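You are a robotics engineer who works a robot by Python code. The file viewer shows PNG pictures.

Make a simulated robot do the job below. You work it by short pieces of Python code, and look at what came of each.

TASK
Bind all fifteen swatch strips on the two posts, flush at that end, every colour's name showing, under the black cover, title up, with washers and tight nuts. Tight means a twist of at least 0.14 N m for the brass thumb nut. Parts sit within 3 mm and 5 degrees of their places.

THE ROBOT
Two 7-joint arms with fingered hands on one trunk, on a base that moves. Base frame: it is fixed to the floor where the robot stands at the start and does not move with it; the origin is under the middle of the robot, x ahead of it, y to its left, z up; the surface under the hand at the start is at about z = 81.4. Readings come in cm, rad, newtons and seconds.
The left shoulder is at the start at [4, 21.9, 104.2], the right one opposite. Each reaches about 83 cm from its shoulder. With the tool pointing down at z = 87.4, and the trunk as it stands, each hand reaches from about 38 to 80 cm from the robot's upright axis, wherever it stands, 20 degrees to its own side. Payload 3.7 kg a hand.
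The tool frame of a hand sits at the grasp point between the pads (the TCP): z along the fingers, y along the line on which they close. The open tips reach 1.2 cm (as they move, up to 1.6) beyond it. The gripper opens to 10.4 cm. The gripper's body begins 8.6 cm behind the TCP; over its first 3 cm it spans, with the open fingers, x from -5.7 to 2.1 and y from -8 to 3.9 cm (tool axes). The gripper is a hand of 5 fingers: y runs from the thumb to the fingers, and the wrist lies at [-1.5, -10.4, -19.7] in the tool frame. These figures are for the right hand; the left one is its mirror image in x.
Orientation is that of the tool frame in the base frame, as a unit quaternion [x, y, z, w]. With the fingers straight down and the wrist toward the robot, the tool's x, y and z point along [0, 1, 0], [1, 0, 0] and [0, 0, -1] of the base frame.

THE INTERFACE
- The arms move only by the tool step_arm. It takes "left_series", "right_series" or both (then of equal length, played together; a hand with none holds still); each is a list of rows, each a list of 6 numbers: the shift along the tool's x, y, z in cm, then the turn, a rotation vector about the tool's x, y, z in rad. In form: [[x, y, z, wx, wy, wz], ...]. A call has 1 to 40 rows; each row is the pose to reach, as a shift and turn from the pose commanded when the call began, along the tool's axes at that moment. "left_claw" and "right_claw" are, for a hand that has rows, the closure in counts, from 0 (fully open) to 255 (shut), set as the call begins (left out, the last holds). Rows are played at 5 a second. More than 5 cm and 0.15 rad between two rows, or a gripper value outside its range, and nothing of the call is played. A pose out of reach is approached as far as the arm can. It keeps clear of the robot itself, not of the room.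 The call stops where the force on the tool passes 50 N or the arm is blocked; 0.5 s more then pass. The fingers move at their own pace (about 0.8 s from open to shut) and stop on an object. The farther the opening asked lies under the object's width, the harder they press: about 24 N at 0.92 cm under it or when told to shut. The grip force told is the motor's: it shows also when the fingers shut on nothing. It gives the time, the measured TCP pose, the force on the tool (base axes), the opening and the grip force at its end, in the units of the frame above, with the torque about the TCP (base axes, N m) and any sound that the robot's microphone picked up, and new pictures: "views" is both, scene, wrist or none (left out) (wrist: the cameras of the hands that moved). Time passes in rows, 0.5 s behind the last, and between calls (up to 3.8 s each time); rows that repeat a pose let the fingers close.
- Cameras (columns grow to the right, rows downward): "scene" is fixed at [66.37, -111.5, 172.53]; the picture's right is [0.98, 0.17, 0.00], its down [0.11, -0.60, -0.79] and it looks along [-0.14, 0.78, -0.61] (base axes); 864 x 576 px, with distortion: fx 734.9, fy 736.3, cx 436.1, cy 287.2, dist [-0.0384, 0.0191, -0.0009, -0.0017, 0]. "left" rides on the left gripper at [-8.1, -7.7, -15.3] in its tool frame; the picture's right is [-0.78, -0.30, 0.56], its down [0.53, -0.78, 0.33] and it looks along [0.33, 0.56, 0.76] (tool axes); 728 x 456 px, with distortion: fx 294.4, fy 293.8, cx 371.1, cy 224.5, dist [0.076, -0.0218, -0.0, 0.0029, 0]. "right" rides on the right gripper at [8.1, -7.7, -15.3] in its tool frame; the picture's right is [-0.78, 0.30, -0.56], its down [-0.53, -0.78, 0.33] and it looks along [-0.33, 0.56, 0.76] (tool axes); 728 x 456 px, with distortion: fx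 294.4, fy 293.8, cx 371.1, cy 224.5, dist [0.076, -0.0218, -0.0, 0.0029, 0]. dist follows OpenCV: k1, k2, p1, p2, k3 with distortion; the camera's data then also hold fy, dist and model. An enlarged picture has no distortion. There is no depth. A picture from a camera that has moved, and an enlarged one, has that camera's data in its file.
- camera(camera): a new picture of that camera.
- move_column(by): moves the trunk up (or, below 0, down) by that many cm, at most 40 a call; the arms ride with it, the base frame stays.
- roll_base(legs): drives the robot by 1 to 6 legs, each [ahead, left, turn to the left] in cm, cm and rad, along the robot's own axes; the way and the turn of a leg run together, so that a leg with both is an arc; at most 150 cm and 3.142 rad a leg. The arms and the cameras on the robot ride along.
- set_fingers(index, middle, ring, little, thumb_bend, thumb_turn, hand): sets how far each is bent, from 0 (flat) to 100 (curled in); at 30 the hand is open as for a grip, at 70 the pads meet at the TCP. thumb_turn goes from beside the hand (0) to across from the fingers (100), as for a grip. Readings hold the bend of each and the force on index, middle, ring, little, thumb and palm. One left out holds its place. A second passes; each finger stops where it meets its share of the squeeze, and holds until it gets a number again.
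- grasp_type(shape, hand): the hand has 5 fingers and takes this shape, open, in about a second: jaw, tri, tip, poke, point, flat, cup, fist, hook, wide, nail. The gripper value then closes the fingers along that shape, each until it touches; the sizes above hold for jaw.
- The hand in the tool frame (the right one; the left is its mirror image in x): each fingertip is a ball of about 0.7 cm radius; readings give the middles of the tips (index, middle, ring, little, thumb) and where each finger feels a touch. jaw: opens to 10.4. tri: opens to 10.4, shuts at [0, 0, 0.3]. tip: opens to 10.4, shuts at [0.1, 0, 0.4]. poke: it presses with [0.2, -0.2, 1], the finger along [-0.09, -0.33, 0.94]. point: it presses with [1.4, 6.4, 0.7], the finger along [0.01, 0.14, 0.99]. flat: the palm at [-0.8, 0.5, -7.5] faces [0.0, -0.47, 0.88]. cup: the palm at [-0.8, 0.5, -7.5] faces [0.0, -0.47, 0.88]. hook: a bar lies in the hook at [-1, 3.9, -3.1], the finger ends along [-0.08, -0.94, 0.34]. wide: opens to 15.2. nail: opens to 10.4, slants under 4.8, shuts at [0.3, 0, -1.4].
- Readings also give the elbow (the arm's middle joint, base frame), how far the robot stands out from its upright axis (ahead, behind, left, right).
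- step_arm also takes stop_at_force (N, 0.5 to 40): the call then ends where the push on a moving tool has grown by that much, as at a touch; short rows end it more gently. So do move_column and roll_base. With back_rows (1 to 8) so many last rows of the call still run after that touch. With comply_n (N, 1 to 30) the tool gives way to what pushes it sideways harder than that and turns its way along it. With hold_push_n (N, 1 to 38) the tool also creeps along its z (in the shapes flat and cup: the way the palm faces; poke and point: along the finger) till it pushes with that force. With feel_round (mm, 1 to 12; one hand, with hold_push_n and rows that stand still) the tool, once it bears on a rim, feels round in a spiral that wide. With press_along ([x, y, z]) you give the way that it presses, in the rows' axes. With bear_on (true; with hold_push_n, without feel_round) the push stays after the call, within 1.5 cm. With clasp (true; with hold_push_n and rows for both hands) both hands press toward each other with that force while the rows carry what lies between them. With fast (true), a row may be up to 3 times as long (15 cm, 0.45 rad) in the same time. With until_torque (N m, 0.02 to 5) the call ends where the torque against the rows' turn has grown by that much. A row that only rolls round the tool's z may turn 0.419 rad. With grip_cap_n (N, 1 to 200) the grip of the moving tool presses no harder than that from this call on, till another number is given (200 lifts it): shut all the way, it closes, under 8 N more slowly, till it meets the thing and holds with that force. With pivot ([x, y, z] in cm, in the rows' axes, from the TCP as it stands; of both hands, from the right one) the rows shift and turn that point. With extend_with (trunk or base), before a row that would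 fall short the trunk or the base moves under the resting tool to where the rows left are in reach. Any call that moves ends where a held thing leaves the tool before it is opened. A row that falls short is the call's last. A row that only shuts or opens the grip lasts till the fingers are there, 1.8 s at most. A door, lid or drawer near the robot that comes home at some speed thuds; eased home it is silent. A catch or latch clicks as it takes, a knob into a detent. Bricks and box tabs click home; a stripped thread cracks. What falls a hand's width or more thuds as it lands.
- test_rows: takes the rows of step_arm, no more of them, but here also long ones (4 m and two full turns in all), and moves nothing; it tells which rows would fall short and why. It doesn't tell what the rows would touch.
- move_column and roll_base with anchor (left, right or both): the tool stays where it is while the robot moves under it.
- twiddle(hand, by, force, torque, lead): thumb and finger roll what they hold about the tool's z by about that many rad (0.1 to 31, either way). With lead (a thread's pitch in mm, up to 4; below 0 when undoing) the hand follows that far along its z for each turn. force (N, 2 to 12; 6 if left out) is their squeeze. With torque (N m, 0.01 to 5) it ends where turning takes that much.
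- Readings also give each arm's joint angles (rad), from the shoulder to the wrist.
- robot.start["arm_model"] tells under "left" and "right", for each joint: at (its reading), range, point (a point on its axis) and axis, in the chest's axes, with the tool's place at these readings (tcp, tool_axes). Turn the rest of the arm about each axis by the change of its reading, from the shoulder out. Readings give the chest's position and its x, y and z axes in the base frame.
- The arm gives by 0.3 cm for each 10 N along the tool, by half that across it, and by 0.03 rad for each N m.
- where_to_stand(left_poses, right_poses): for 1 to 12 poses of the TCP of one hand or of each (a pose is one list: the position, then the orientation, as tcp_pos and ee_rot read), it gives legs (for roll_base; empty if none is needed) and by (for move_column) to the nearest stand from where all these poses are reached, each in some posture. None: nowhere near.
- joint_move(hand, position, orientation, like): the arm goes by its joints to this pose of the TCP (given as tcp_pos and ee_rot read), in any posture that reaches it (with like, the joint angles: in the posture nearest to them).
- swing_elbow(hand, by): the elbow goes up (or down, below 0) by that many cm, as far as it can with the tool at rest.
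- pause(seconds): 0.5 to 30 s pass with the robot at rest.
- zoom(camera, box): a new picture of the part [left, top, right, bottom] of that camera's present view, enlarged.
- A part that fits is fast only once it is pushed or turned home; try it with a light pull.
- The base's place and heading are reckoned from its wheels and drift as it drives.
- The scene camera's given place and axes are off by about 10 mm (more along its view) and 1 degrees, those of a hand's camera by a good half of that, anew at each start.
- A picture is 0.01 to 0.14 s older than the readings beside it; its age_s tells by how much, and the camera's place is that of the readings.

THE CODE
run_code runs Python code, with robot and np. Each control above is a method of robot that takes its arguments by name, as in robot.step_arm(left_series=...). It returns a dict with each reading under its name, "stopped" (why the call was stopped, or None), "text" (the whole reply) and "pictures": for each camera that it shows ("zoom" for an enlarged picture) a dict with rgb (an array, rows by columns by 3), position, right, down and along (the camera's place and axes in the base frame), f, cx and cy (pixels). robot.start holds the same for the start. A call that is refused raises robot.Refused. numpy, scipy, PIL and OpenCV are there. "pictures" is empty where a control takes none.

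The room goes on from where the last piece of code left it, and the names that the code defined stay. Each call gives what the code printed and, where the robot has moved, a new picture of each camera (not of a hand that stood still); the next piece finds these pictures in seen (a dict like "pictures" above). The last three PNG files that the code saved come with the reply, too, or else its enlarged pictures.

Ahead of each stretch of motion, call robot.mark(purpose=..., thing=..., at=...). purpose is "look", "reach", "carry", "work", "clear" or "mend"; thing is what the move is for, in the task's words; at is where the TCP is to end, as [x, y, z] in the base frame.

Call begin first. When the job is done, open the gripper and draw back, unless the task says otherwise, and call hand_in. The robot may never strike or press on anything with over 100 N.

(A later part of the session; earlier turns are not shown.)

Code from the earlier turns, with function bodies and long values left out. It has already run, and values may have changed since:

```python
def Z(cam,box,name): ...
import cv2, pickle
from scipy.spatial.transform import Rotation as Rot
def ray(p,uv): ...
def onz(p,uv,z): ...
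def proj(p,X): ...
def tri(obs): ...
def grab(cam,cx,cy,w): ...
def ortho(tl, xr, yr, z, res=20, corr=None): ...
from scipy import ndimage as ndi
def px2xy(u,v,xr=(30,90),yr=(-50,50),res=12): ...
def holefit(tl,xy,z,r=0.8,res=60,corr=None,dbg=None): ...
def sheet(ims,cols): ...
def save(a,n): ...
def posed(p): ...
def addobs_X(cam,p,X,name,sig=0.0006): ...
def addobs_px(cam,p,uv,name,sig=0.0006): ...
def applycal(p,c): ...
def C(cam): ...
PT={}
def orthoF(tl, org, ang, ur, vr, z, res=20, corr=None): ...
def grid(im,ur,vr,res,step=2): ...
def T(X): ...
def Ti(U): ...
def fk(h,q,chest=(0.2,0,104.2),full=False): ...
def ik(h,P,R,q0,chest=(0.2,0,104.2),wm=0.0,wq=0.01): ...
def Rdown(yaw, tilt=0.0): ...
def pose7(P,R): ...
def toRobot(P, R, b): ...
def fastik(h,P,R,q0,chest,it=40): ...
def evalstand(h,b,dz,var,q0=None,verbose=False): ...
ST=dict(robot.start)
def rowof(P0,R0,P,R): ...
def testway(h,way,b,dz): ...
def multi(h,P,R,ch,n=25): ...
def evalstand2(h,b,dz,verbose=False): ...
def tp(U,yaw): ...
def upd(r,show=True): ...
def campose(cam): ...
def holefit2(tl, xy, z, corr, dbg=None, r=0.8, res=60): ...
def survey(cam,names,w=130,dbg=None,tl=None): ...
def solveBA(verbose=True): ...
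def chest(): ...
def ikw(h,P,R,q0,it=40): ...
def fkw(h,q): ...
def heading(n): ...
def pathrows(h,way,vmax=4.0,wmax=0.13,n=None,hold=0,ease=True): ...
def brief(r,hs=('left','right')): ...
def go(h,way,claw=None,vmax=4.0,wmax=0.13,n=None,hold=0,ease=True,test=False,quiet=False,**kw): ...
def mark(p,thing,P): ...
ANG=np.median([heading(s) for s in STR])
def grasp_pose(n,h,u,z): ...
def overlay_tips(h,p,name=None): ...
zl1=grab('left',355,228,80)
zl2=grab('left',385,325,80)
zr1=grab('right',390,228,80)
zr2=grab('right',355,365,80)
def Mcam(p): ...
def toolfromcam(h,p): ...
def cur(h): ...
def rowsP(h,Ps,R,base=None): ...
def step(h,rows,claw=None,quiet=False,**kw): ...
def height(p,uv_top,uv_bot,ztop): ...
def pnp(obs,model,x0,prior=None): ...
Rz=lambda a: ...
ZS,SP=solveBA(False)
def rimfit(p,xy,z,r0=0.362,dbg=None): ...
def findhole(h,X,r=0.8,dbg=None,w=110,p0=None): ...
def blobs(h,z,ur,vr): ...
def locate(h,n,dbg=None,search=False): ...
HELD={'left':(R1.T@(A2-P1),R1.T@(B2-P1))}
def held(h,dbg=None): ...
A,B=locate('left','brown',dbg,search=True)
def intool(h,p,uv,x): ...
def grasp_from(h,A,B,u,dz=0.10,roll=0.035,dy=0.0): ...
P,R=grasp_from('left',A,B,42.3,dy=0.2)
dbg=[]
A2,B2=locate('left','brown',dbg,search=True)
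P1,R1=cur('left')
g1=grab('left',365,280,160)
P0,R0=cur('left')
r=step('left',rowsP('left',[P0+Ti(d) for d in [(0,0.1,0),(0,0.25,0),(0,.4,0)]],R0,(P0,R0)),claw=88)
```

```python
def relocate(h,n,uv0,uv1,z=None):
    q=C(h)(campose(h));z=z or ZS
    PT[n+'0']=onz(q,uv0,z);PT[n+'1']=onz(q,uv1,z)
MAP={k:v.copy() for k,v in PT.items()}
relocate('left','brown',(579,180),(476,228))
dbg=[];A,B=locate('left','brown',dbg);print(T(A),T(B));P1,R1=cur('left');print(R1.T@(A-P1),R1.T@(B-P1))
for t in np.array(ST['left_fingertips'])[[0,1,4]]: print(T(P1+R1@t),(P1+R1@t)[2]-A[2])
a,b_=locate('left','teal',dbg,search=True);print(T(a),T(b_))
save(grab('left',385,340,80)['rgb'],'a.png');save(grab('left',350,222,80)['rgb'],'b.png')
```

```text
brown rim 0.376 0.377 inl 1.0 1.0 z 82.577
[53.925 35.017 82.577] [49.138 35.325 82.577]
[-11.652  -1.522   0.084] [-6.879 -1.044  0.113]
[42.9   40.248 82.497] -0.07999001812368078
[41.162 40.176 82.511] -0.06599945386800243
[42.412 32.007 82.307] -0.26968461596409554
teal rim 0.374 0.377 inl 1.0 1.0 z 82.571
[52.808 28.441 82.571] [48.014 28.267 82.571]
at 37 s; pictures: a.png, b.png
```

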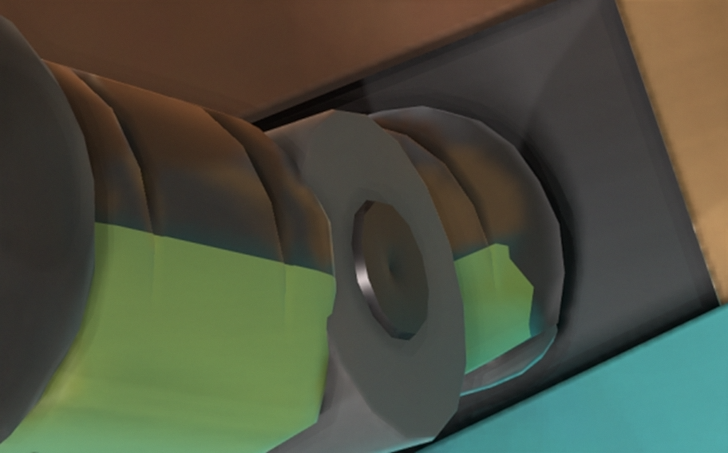

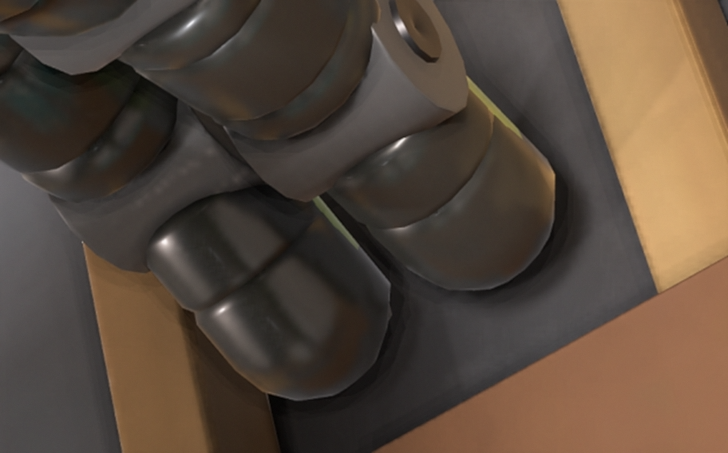

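```python
P,R=grasp_from('left',A,B,42.3,dz=0.235,roll=0.017,dy=0.0)
print('tips z',[(P+R@np.array(t))[2]-A[2] for t in [(-.9,3.3,.39),(0,-3.3,.28)]])
mark('mend','brown swatch strip',P)
r=go('left',[(P,R)],n=3,claw=108)
def state(h,n):
    dbg=[];a,b_=locate(h,n,dbg);PT[n+'0'],PT[n+'1']=a,b_;P1,R1=cur(h)
    print('  holes in tool',R1.T@(a-P1),R1.T@(b_-P1),'tips rel top',[round((P1+R1@t)[2]-a[2],2) for t in np.array(ST[h+'_fingertips'])[[0,1,4]]])
    print('  tips',np.array(ST[h+'_fingertips'])[[0,1,4]].tolist(),'touch',r.get(h+'_touch'))
    return R1.T@(a-P1),R1.T@(b_-P1)
state('left','brown')
r=step('left',[[0,0,0,0,0,0]]*3,claw=255,grip_cap_n=4)
HELD['left']=state('left','brown')
save(grab('left',365,280,160)['rgb'],'a.png')
```

```text
tips z [np.float64(-0.09884634846815743), np.float64(-0.10105683886344252)]
left T [42.13 35.95 82.81] yaw 86.62 z [0.001 0.013] F [0.7, 0.1, 1.3] M [0.01, 0.03, 0.01] gap 6.01 g 0.0 ff [0.0, 0.0, 0.0, 0.1, 0.2, 0.0]
brown rim 0.375 0.377 inl 1.0 0.99 z 82.572
  holes in tool [-11.642  -0.056   0.269] [-6.845 -0.03   0.255] tips rel top [np.float64(-0.1), np.float64(-0.14), np.float64(-0.15)]
  tips [[-0.77, 3.57, 0.38], [0.94, 3.77, 0.42], [-0.01, -3.84, 0.34]] touch None
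left T [42.12 35.93 82.81] yaw 86.64 z [0.001 0.013] F [0.0, 0.9, -0.7] M [0.0, 0.02, -0.01] gap 5.14 g 3.7 ff [2.0, 1.9, 0.0, 0.1, 3.8, 0.0]
brown rim 0.375 0.377 inl 1.0 1.0 z 82.582
  holes in tool [-11.638  -0.132   0.257] [-6.841 -0.134  0.246] tips rel top [np.float64(-0.08), np.float64(-0.1), np.float64(-0.03)]
  tips [[-0.93, 3.19, 0.36], [0.87, 3.3, 0.37], [0.03, -3.51, 0.22]] touch [[-0.97, 2.69, 0.33], [0.95, 2.67, 0.37], None, None, [0.02, -2.91, 0.38]]
at 40 s; pictures: scene, left, a.png
```

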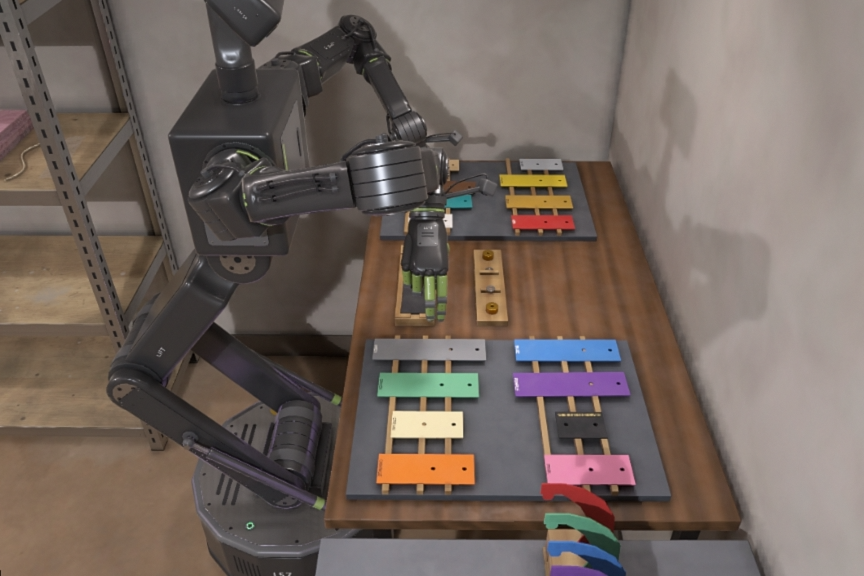

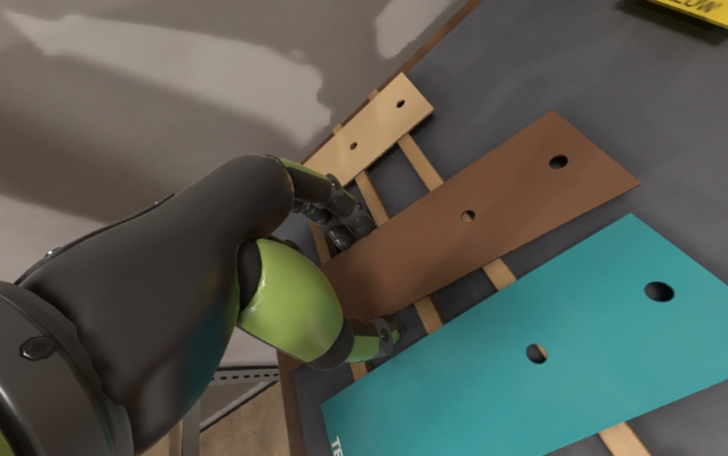

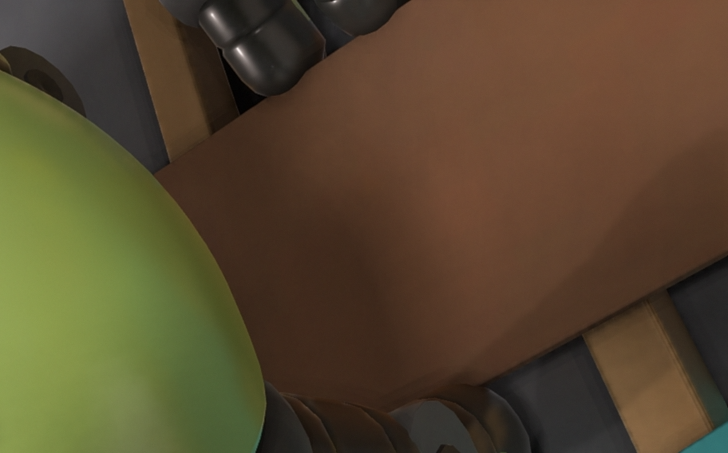

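```python
mark('mend','brown swatch strip',cur('left')[0]+[0,0,0.4])
r=step('left',[[0,0,-z,0,0,0] for z in [0.2,0.4]])
print(np.array(r['left_fingertips'])[[0,1,4]].tolist(),r.get('left_touch'),r['t'])
dbg=[];a,b_=held('left',dbg)
save(sheet(dbg,2),'b.png');save(grab('left',480,250,360)['rgb'],'a.png')
```

```text
left T [42.27 35.91 83.17] yaw 86.68 z [0.    0.012] F [0.2, -0.4, 0.7] M [-0.01, 0.0, 0.0] gap 5.14 g 4.0 ff [1.8, 1.8, 0.0, 0.0, 3.8, 0.0]
[[-0.93, 3.19, 0.36], [0.87, 3.3, 0.37], [0.03, -3.51, 0.22]] [[-0.87, 2.71, 0.39], [0.94, 2.64, 0.39], None, None, [0.0, -2.9, 0.3]] 40.6
held [-11.624  -0.143   0.819] [-6.833 -0.144  0.579] change [-0.    -0.007  0.006  0.048  0.   ] cost 0.5
at 41 s; pictures: scene, left, b.png, a.png
```

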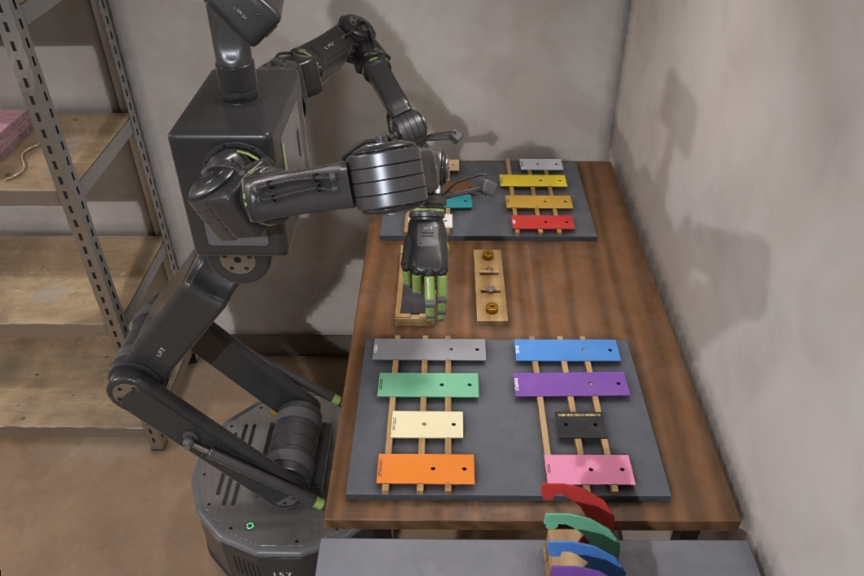

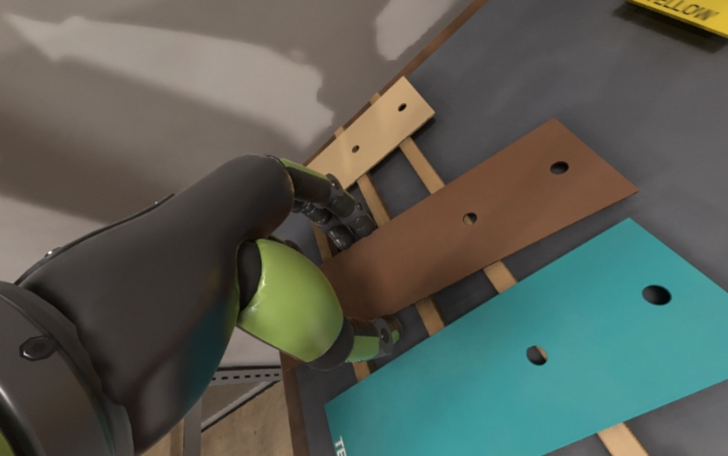

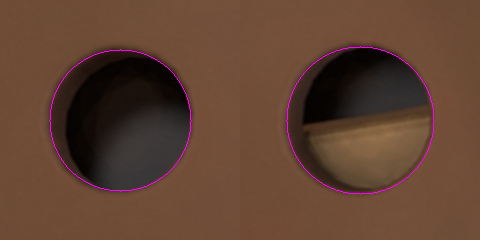

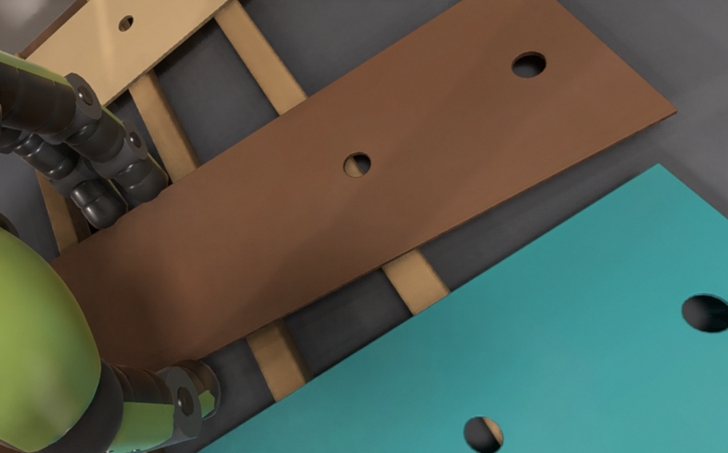

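```python
def holes3d(h,dbg=None):
    A,B=HELD[h];p0=campose(h);P,R=toolfromcam(h,p0);rays=[]
    for X in (A,B):
        t,d,rad,inl=findhole(h,P+R@X,dbg=dbg,p0=p0);o=R.T@(t['position']-P);d=R.T@d
        rays.append((o+d*(X[2]-o[2])/d[2],round(rad,4)))
    return rays
HELD0=HELD['left'];HELD['left']=(a,b_)
print(holes3d('left'))
r=upd(robot.pause(seconds=3));print(r['left_force'],r['left_torque'],r['left_finger forces'],r.get('left_touch'),r['left_finger_gap'])
print(holes3d('left'))
```

```text
[(array([-11.624,  -0.144,   0.819]), np.float64(0.3727)), (array([-6.832, -0.145,  0.579]), np.float64(0.3783))]
[-0.3, -0.4, 0.6] [-0.01, 0.02, 0.03] [1.9, 1.8, 0.1, 0.0, 3.7, 0.0] [[-0.9, 2.67, 0.43], [0.81, 2.68, 0.41], None, None, [0.0, -2.91, 0.29]] 5.18
[(array([-11.617,  -0.118,   0.819]), np.float64(0.3703)), (array([-6.857, -0.136,  0.579]), np.float64(0.378))]
at 44 s; pictures: scene, 317_zoom.png, 320_zoom.png, 321_zoom.png
```

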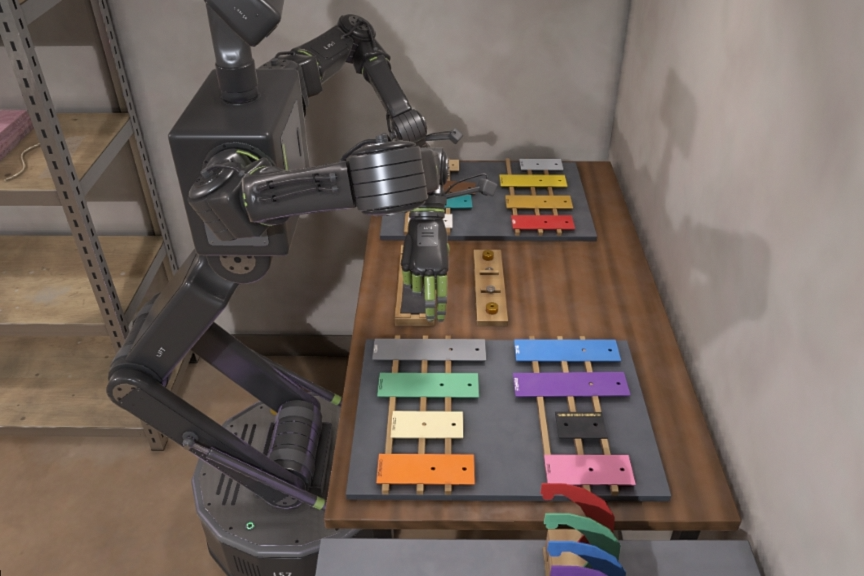

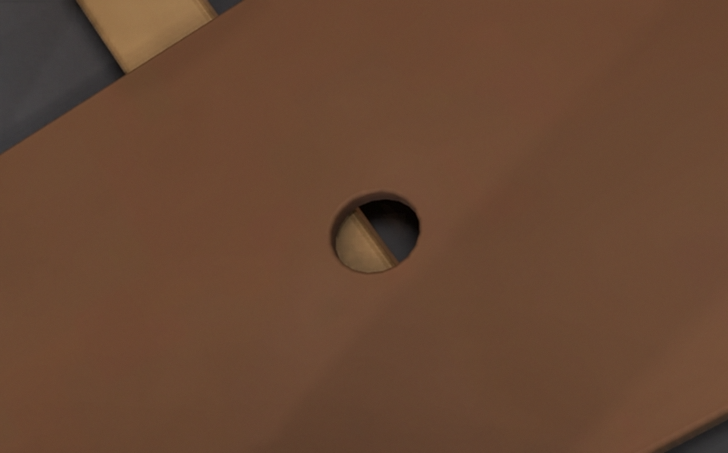

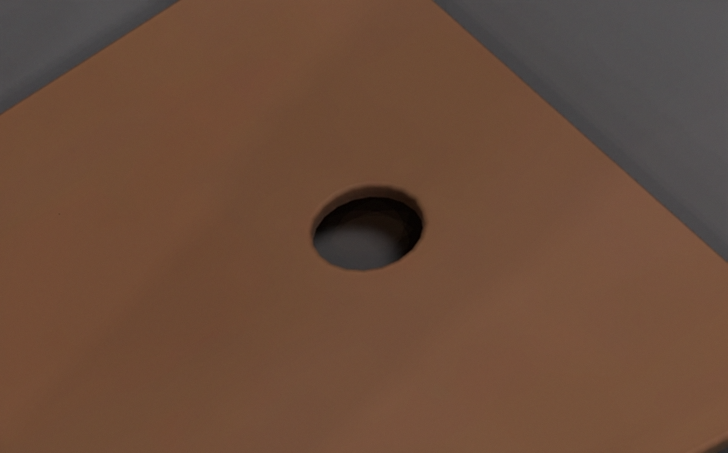

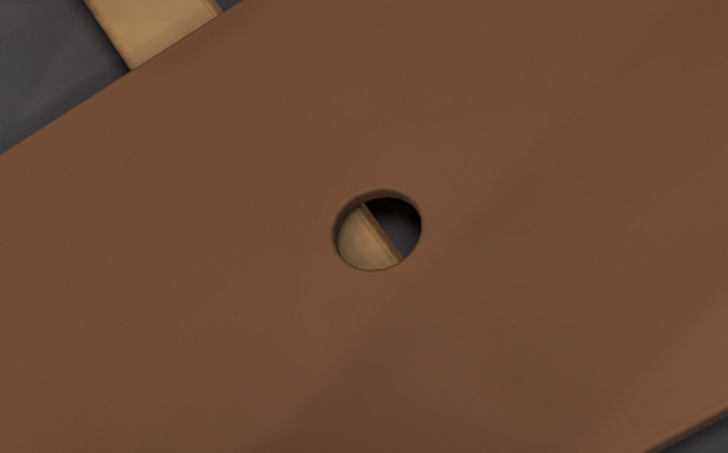

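```python
P0,R0=cur('left');print(ST['left_bend'])
mark('mend','brown swatch strip',P0+[0,0,1.8])
r=step('left',[[0,0,z,0,0,0] for z in [0.2,0.35]],quiet=True)
r=step('left',[[0,0,-z,0,0,0] for z in [0,0,0.5,1.4,2.2]],claw=98)
r=upd(robot.set_fingers(hand='left',index=45,middle=95,ring=45,little=95,thumb_bend=45))
print(r['text'])
```

```text
[50.0, 50.0, 100.0, 100.0, 50.0, 100.0]
left T [42.25 35.93 85.13] yaw 86.68 z [0.    0.012] F [-0.5, 0.4, 0.4] M [0.02, 0.0, 0.0] gap 6.49 g 0.1 ff [0.0, 0.1, 0.1, 0.0, 0.0, 0.0]
t: 47.7
left_tcp_pos: [35.94, 42.16, 85.14]
left_ee_rot: [-0.051, 0.999, 0.007, 0.001]
left_force: [-0.2, 0.5, -0.4]
left_mean force: [0.17, -0.18, 0.11]
left_torque: [-0.01, -0.02, -0.02]
left_finger_gap: 6.49
left_grasp_force: 0.0
left_shape: fingers
left_bend: [45.0, 52.0, 92.0, 96.0, 45.0, 99.0]
left_finger forces: [0.0, 0.1, 0.0, 0.0, 0.1, 0.0]
left_fingertips: [[-0.71, 3.89, 0.41], [1.09, 3.13, 0.38], [2.61, -0.77, -5.02], [3.46, -1.11, -6.11], [0.01, -4.02, 0.28]]
left_joint angles: [1.712, 1.285, -2.135, 2.328, -2.182, 1.808, -0.525]
left_elbow: [17.46, 52.21, 115.03]
right_tcp_pos: [49.5, -15.72, 94.17]
right_ee_rot: [0.997, 0.08, -0.002, 0.001]
right_force: [0.3, 0.5, -0.3]
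right_mean force: [-0.23, -0.01, -0.15]
right_torque: [-0.01, 0.0, 0.02]
right_finger_gap: 7.18
right_grasp_force: 0.1
right_shape: tri
right_bend: [42.0, 42.0, 95.0, 96.0, 43.0, 99.0]
right_finger forces: [0.0, 0.0, 0.0, 0.0, 0.0, 0.0]
right_fingertips: [[0.92, 4.3, 0.41], [-0.8, 4.27, 0.37], [-2.5, -0.7, -5.51], [-3.72, -0.83, -6.18], [0.07, -4.33, 0.3]]
right_joint angles: [2.037, 0.506, -2.11, 2.147, -1.422, 1.758, -0.086]
right_elbow: [45.81, -32.01, 126.39]
trunk travel left (down, up): [-38.3, 8.9]
robot x, y, heading: [10.83, -1.65, 0.153]
stands out: [38.6, 35.5, 59.1, 42.9]
chest position: [10.99, -1.47, 114.46]
chest axes: [[0.988, 0.1546, -0.0013], [-0.1546, 0.988, -0.001], [0.0012, 0.0012, 1.0]]
at 48 s; pictures: scene, left
```

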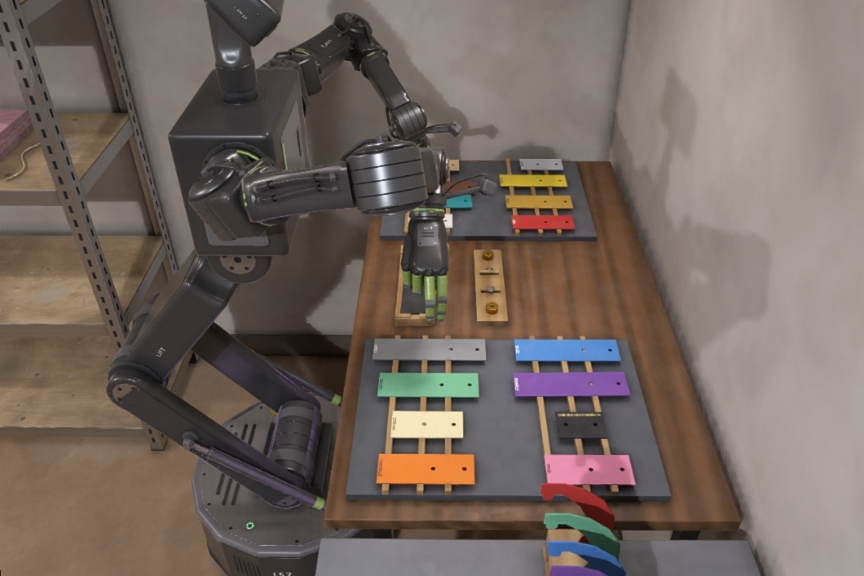

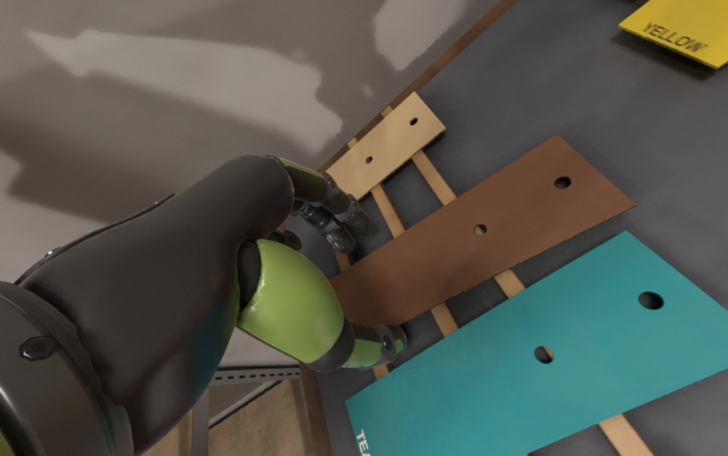

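```python
dbg=[];A,B=locate('left','brown',dbg);PT['brown0'],PT['brown1']=A,B;print(T(A),T(B))
P,R=grasp_from('left',A,B,46.1,dz=2.6,roll=0.0)
R=R@Rot.from_rotvec([0,-0.11,0]).as_matrix()
mark('mend','brown swatch strip',P)
r=go('left',[(P,R)],n=5,grip_cap_n=12)
print(r['left_fingertips'],r['left_bend'],r['left_shape'])
```

```text
brown rim 0.378 0.38 inl 1.0 1.0 z 82.642
[53.893 35.092 82.642] [49.103 35.363 82.642]
left T [46.02 35.5  85.18] yaw 86.72 z [0.108 0.018] F [-0.2, 0.6, -1.2] M [-0.01, -0.01, 0.0] gap 6.46 g 0.0 ff [0.0, 0.0, 0.0, 0.1, 0.0, 0.0]
[[-0.71, 3.89, 0.41], [0.97, 0.2, -0.89], [2.7, -0.03, -3.32], [3.41, -1.23, -5.93], [0.01, -4.02, 0.28]] [45.0, 75.0, 82.0, 95.0, 47.0, 99.0] fingers
at 49 s; pictures: scene, left, 330_zoom.png, 331_zoom.png
```

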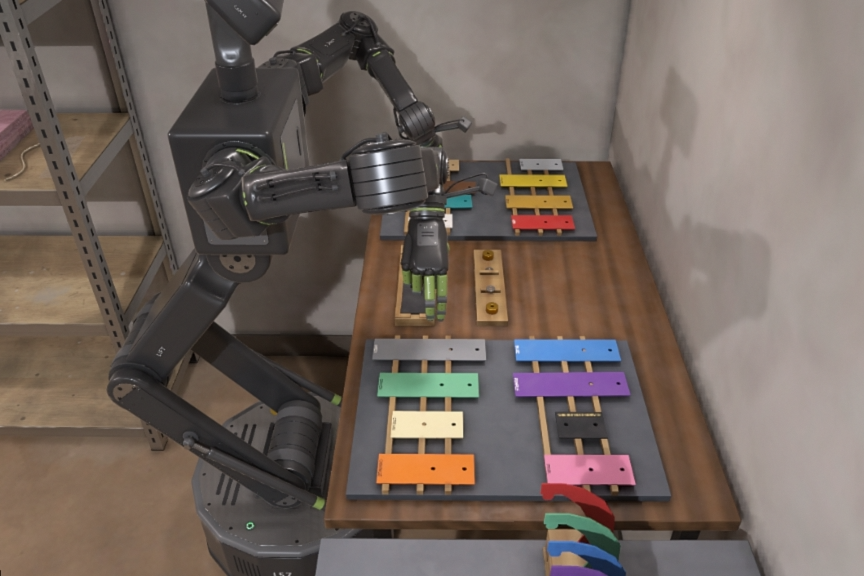

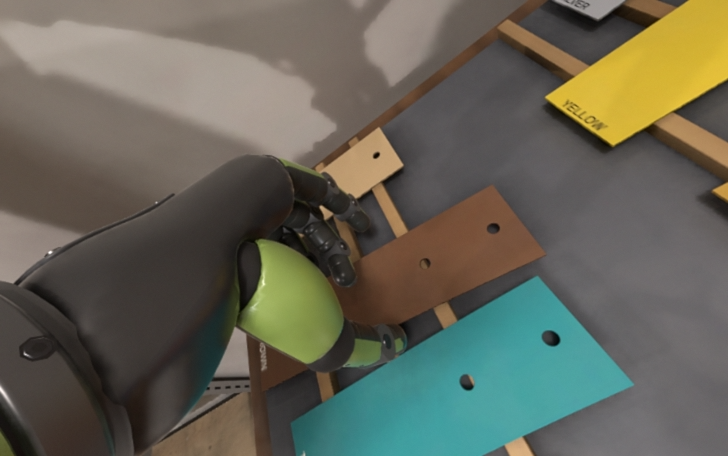

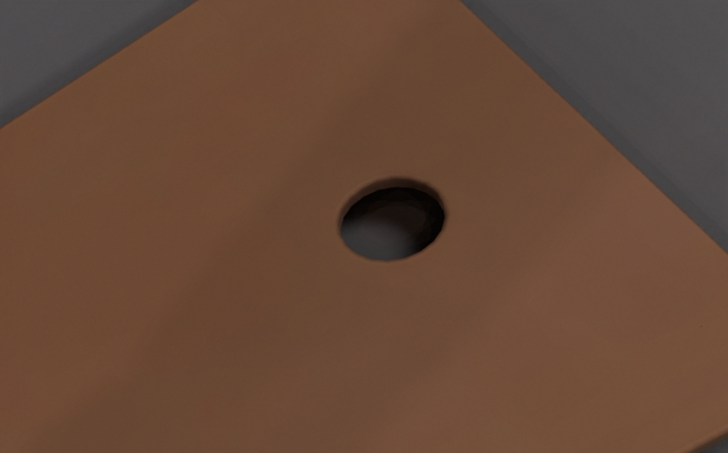

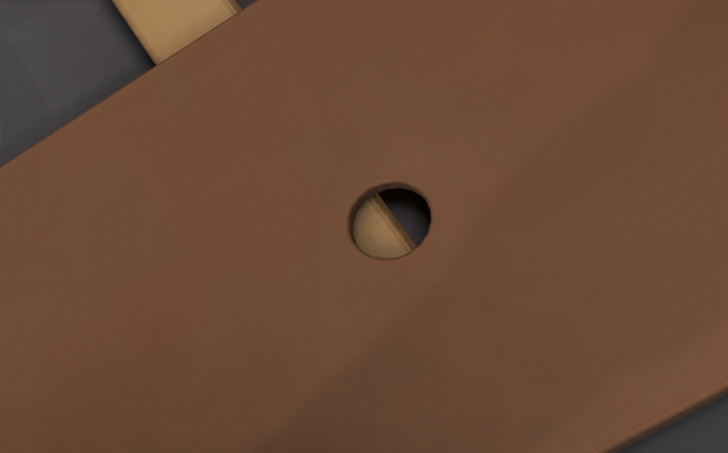

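```python
r=upd(robot.set_fingers(hand='left',middle=90,ring=45))
print(r['left_fingertips'],r['left_bend'],r['t'])
if abs(r['left_bend'][2]-45)>1.5:
    r=upd(robot.pause(seconds=1));print(r['left_fingertips'],r['left_bend'],r['t'])
overlay_tips('left',grab('left',350,270,200),'a.png');
```

```text
[[-0.71, 3.89, 0.41], [0.97, -1.62, -2.8], [2.62, 1.28, -1.98], [3.41, -1.23, -5.93], [0.01, -4.02, 0.28]] [45.0, 85.0, 73.0, 95.0, 44.0, 100.0] 50.5
[[-0.71, 3.89, 0.41], [0.93, -1.49, -3.54], [2.68, 2.2, -1.22], [3.41, -1.23, -5.93], [0.01, -4.02, 0.28]] [45.0, 88.0, 66.0, 95.0, 44.0, 100.0] 51.5
at 51 s; pictures: scene, a.png
```

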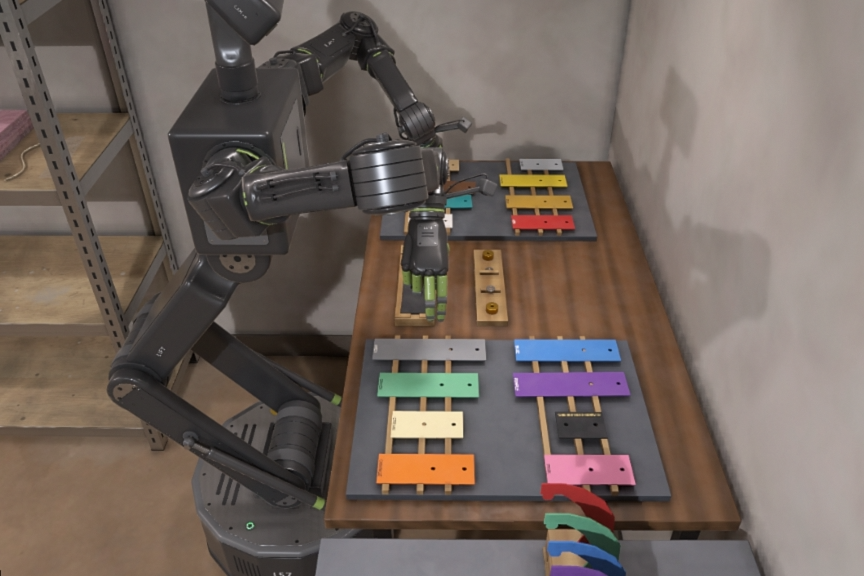

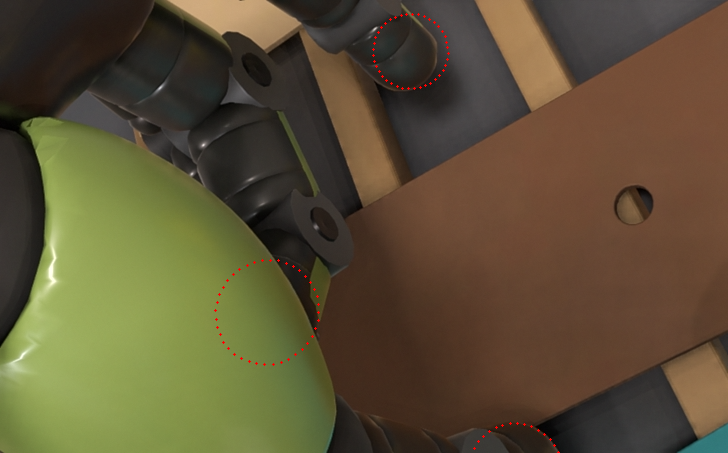

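```python
r=upd(robot.pause(seconds=3));print(r['left_fingertips'],r['left_bend'],r['t'])
def overlay_tips(h,p,name=None,ids=(0,1,2,4)):
    q=C(h)(p);P,R=cur(h);im=p['rgb'].copy()
    for t in np.array(ST[h+'_fingertips'])[list(ids)]:
        X=P+R@t;d=X-q['position'];D=np.linalg.norm(d);d/=D
        a=np.cross(d,[0,0,1.]);a/=np.linalg.norm(a);b=np.cross(d,a)
        pts=proj(q,X+0.72*(np.outer(np.cos(np.arange(40)*np.pi/20),a)+np.outer(np.sin(np.arange(40)*np.pi/20),b)))
        for u in pts: cv2.circle(im,(int(round(u[0])),int(round(u[1]))),1,(255,0,0),-1)
    if name: save(im,name)
    return im
overlay_tips('left',grab('left',350,270,260),'a.png');
P1,R1=cur('left')
for t in np.array(ST['left_fingertips']): print(T(P1+R1@t))
```

```text
[[-0.71, 3.89, 0.41], [0.87, -1.38, -3.83], [2.72, 3.89, -0.04], [3.41, -1.23, -5.93], [0.01, -4.02, 0.28]] [45.0, 90.0, 46.0, 95.0, 44.0, 100.0] 54.5
[47.001 39.332 84.87 ]
[44.668 34.156 88.872]
[43.548 39.528 84.943]
[41.926 34.449 90.683]
[45.821 31.476 84.86 ]
at 54 s; pictures: scene, a.png
```

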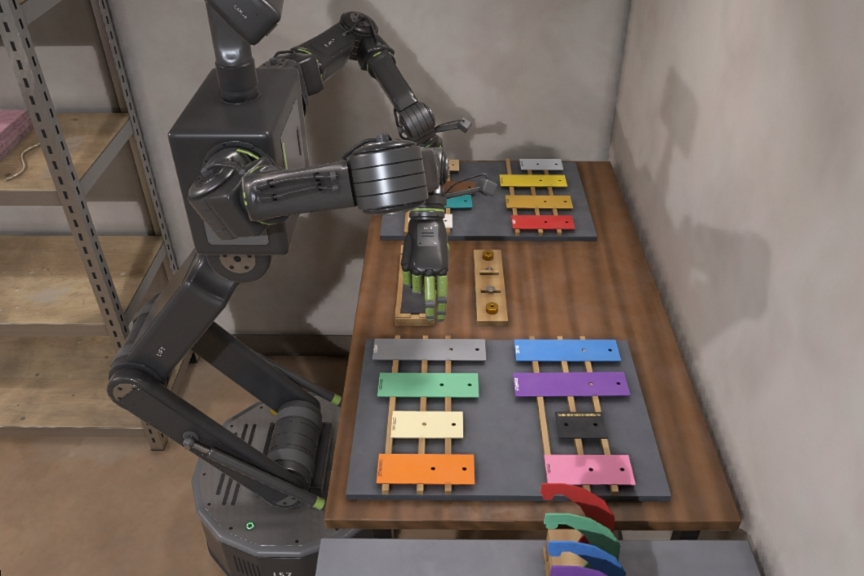

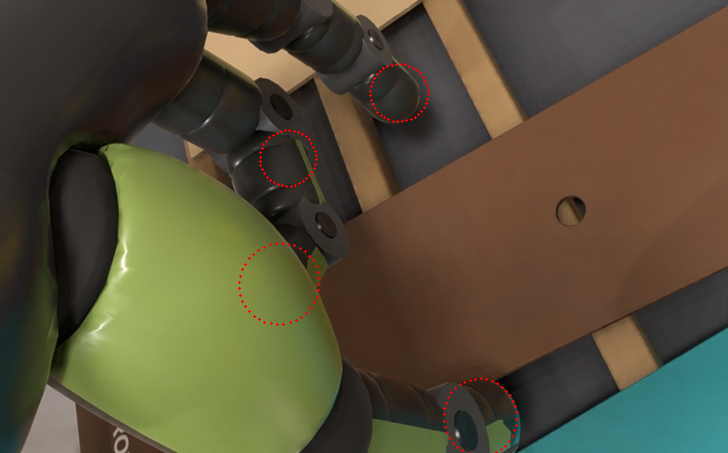

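```python
TIPS={'left':np.array([[-0.68,3.3,0.39],[2.72,3.3,-0.03],[0.01,-3.4,0.29]])}
def level_R(h,yaw):
    a,b_,c=TIPS[h];n=np.cross(b_-a,c-a);n*=np.sign(n[2])/np.linalg.norm(n)   # tool-frame normal, along +z
    ex=(a-b_)/np.linalg.norm(a-b_);ex*=np.sign(ex[0]);ey=np.cross(n,ex)
    return Rdown(yaw)@np.stack([ex,ey,n],1).T
def railpos(h,u0,v,z,p=None):
    p=p or C(h)(grab(h,*proj(C(h)(campose(h)),Ti([u0,v,z])),120))
    us=np.arange(u0-1.2,u0+1.2,0.01);vs=v+np.arange(-.25,.26,.05)
    X=np.array([[Ti([u,w,z]) for w in vs] for u in us]);uv=proj(p,X).astype(np.float32)
    pr=cv2.remap(p['rgb'],uv[...,0],uv[...,1],cv2.INTER_LINEAR).astype(float).mean(1)
    s=ndi.gaussian_filter1d(pr[:,0]-pr[:,2],1.5);g=np.gradient(s)
    return us[g.argmax()],us[g.argmin()]
dbg=[];A,B=locate('left','brown',dbg);print(T(A),T(B))
lo,hi=railpos('left',44.5,32.0,A[2]-0.2);print(lo,hi,railpos('left',48.7,32.0,A[2]-0.2))
R=level_R('left',ANG+np.pi/2)
tips=TIPS['left']@R.T;tT=np.array([T(t) for t in tips]);print(tT)
ur=lo+0.5;u=ur-(tT[1,0]+tT[2,0])/2+0.05
vs=T(A)[1]+(u-T(A)[0])*(T(A)[1]-T(B)[1])/(T(A)[0]-T(B)[0])
P=Ti([u,vs+0.3,A[2]-0.11-tT[0,2]]);print(T(P),'thumb u',u+tT[2,0],'ring',u+tT[1,0])
mark('mend','brown swatch strip',P)
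r=step('left',rowsP('left',[P+[0,0,z] for z in [2.1,1.7,1.2,0.7,0.35,0.1,0]],R),stop_at_force=4,grip_cap_n=4)
print(r['left_fingertips'],r.get('left_touch'))
def state(h,n):
    dbg=[];a,b_=locate(h,n,dbg);PT[n+'0'],PT[n+'1']=a,b_;P1,R1=cur(h)
    print('  holes in tool',R1.T@(a-P1),R1.T@(b_-P1),'tips rel top',[float(round((P1+R1@t)[2]-a[2],2)) for t in np.array(ST[h+'_fingertips'])[[0,2,4]]])
    return R1.T@(a-P1),R1.T@(b_-P1)
state('left','brown');
```

```text
brown rim 0.375 0.377 inl 1.0 1.0 z 82.528
[53.806 35.031 82.528] [49.016 35.295 82.528]
44.669999999999725 44.23999999999981 (np.float64(48.06999999999989), np.float64(49.04999999999969))
[[ 0.723  3.301 -0.296]
 [-2.703  3.301 -0.296]
 [ 0.026 -3.399 -0.296]]
[46.559 35.73  82.714] thumb u 46.58439412194393 ring 43.855605878055506
STOPPED: stopped in row 6 (left hand): the force on the tool changed by as much as was asked; the commanded pose now lies on the row's line, as far along as the tool got
left T [46.63 35.72 83.42] yaw 89.8 z [0.12  0.022] F [-0.2, -0.3, 1.6] M [0.04, 0.06, -0.03] gap 6.45 g 1.2 ff [0.0, 0.1, 1.7, 0.1, 0.1, 0.0]
["stopped in row 6 (left hand): the force on the tool changed by as much as was asked; the commanded pose now lies on the row's line, as far along as the tool got"]
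[[-0.71, 3.89, 0.41], [0.87, -1.38, -3.83], [2.72, 4.07, 0.05], [3.41, -1.23, -5.93], [0.01, -4.02, 0.28]] [None, None, [2.73, 4.19, 0.84], None, None]
brown rim 0.376 0.378 inl 1.0 1.0 z 82.571
  holes in tool [-7.133 -0.722  1.726] [-2.379 -0.461  1.144] tips rel top [0.54, 0.48, 0.55]
at 56 s; pictures: scene, left, 352_zoom.png, 357_zoom.png, 358_zoom.png
```

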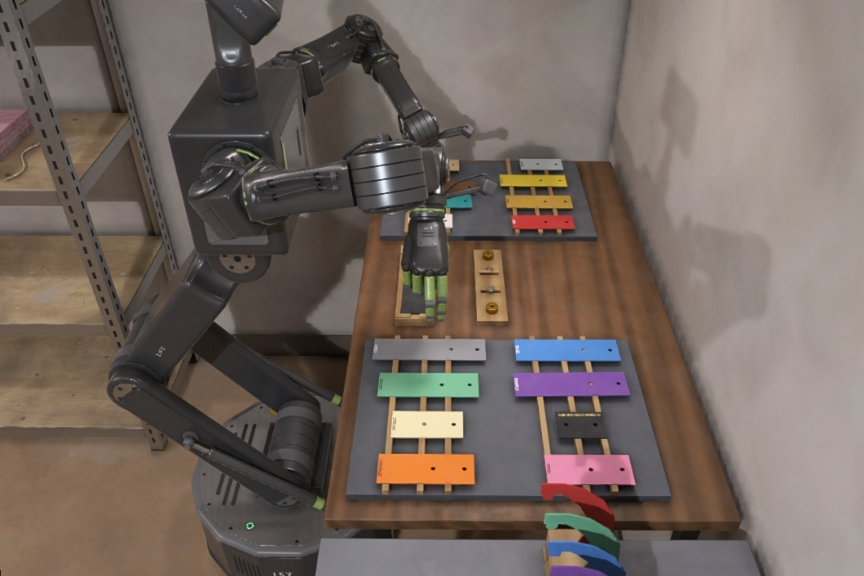

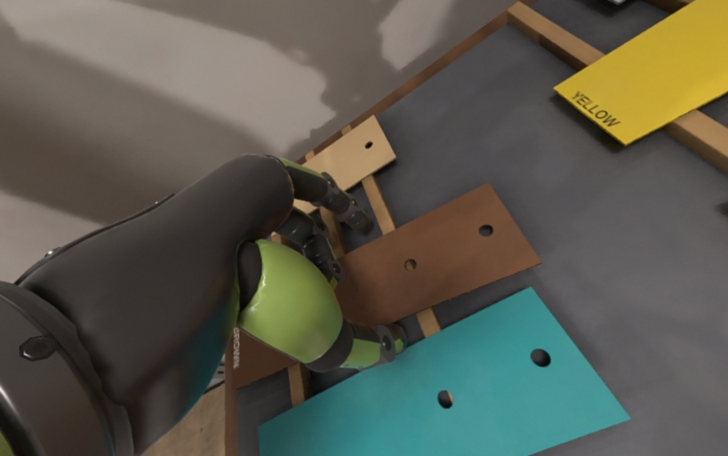

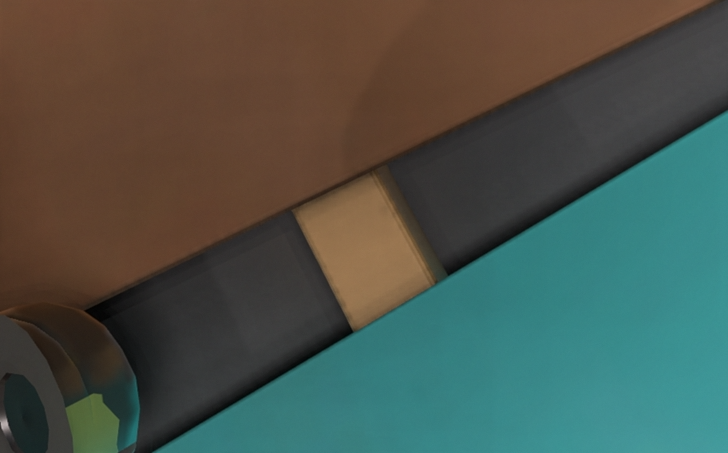

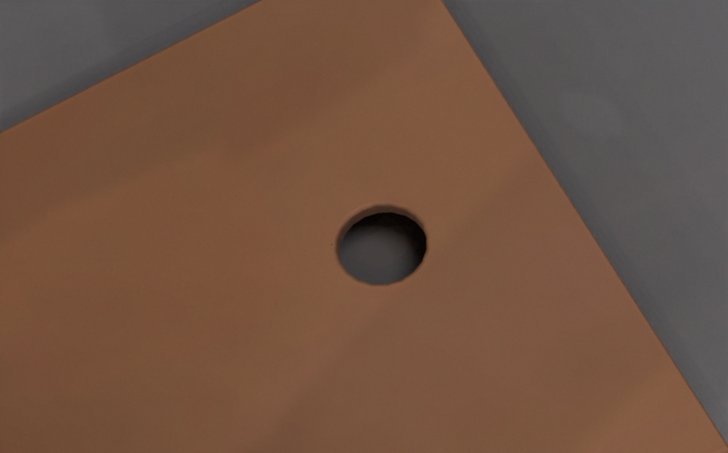

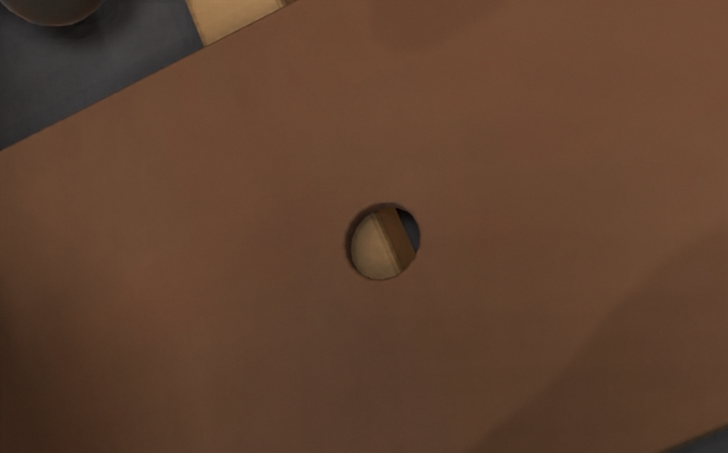

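```python
A,B=PT['brown0'],PT['brown1']
ur=T(B)[0]-(49.016-44.39);u=ur-(tT[1,0]+tT[2,0])/2+0.05
vs=T(A)[1]+(u-T(A)[0])*(T(A)[1]-T(B)[1])/(T(A)[0]-T(B)[0])
P=Ti([u,vs+0.3,A[2]-0.11-tT[0,2]]);print(T(P))
mark('mend','brown swatch strip',P)
r=step('left',rowsP('left',[P+Ti(d) for d in [(.5,0,.85),(.15,0,.75),(0,0,.5),(0,0,.25),(0,0,.08),(0,0,0)]],R),stop_at_force=4)
print(r['left_fingertips'],r.get('left_touch'))
state('left','brown');
```

```text
[45.895 35.737 82.758]
left T [45.89 35.75 82.71] yaw 90.26 z [0.122 0.02 ] F [-0.3, -0.7, -1.2] M [-0.02, 0.06, -0.02] gap 6.45 g 0.0 ff [0.1, 0.0, 0.0, 0.1, 0.0, 0.0]
[[-0.71, 3.89, 0.41], [0.87, -1.38, -3.83], [2.72, 4.07, 0.05], [3.41, -1.23, -5.93], [0.01, -4.02, 0.28]] None
brown rim 0.377 0.379 inl 1.0 1.0 z 82.543
  holes in tool [-7.857 -0.756  1.142] [-3.106 -0.465  0.551] tips rel top [-0.16, -0.22, -0.11]
at 58 s; pictures: scene, left, 365_zoom.png, 366_zoom.png
```

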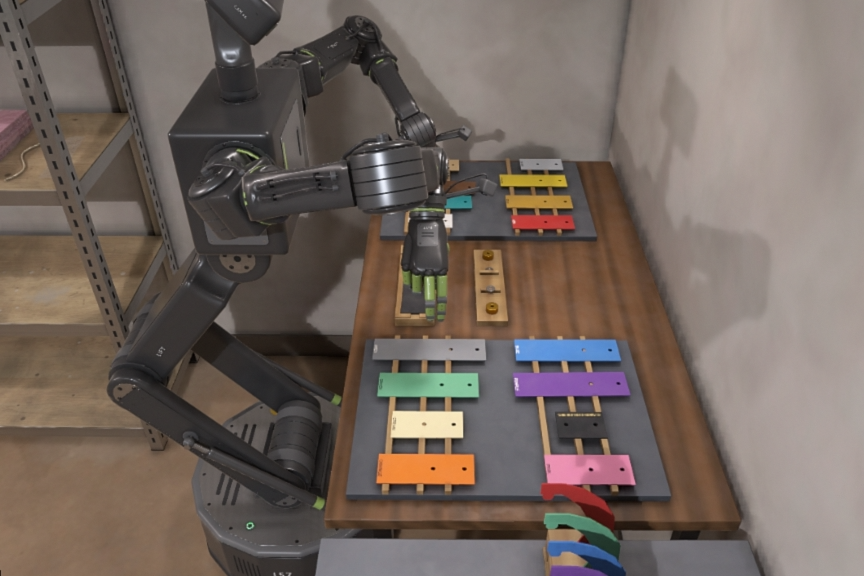

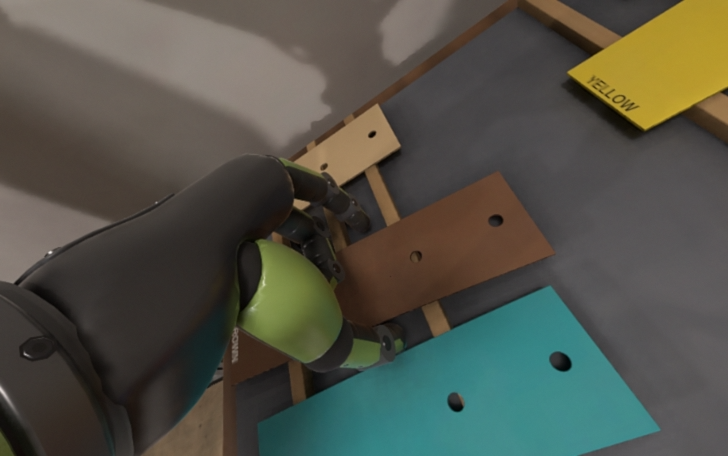

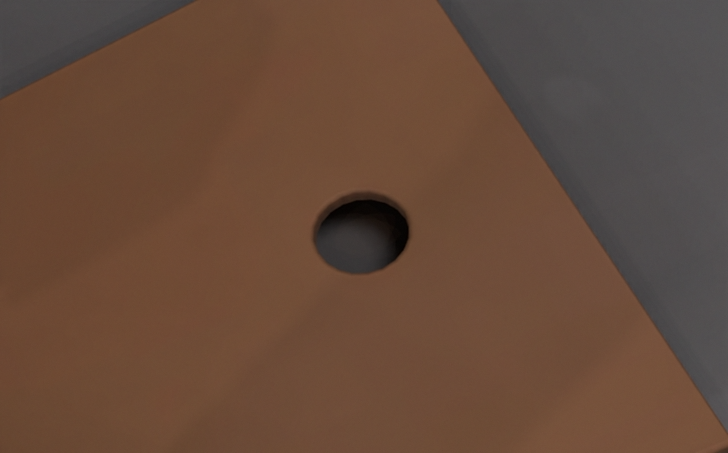

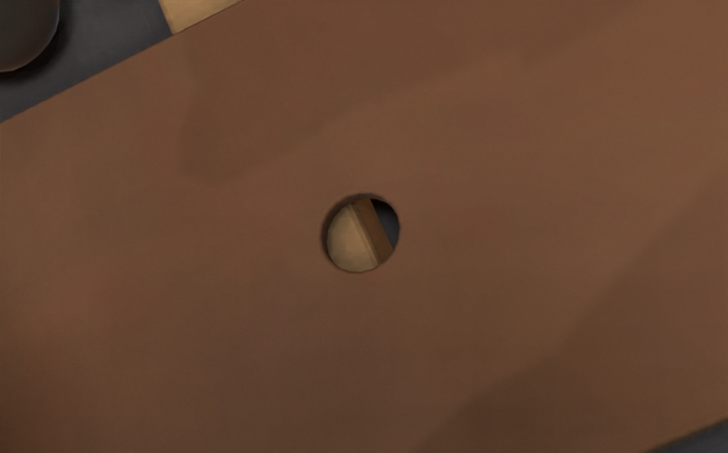

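```python
def fing(h):
    print('  bend',ST[h+'_bend'],'ff',ST[h+'_finger forces'],'g',ST[h+'_grasp_force'],'tips',np.array(ST[h+'_fingertips'])[[0,2,4]].tolist(),'touch',[x for x in (r.get(h+'_touch') or []) if x],'t',ST['t'])
r=upd(robot.set_fingers(hand='left',index=52,ring=52,thumb_bend=51));fing('left')
HELD['left']=state('left','brown')
```

```text
bend [49.0, 90.0, 50.0, 95.0, 49.0, 100.0] ff [1.6, 0.1, 1.4, 0.0, 2.8, 0.0] g 2.9 tips [[-0.56, 3.36, 0.4], [2.75, 3.41, 0.14], [-0.13, -3.41, 0.26]] touch [[-0.53, 2.82, 0.36], [2.68, 2.77, -0.03], [-0.14, -2.77, 0.24]] t 59.2
brown rim 0.377 0.38 inl 1.0 1.0 z 82.561
  holes in tool [-7.874 -0.04   1.115] [-3.113 -0.042  0.524] tips rel top [-0.19, -0.34, -0.1]
at 59 s; pictures: scene, left, 371_zoom.png, 372_zoom.png
```

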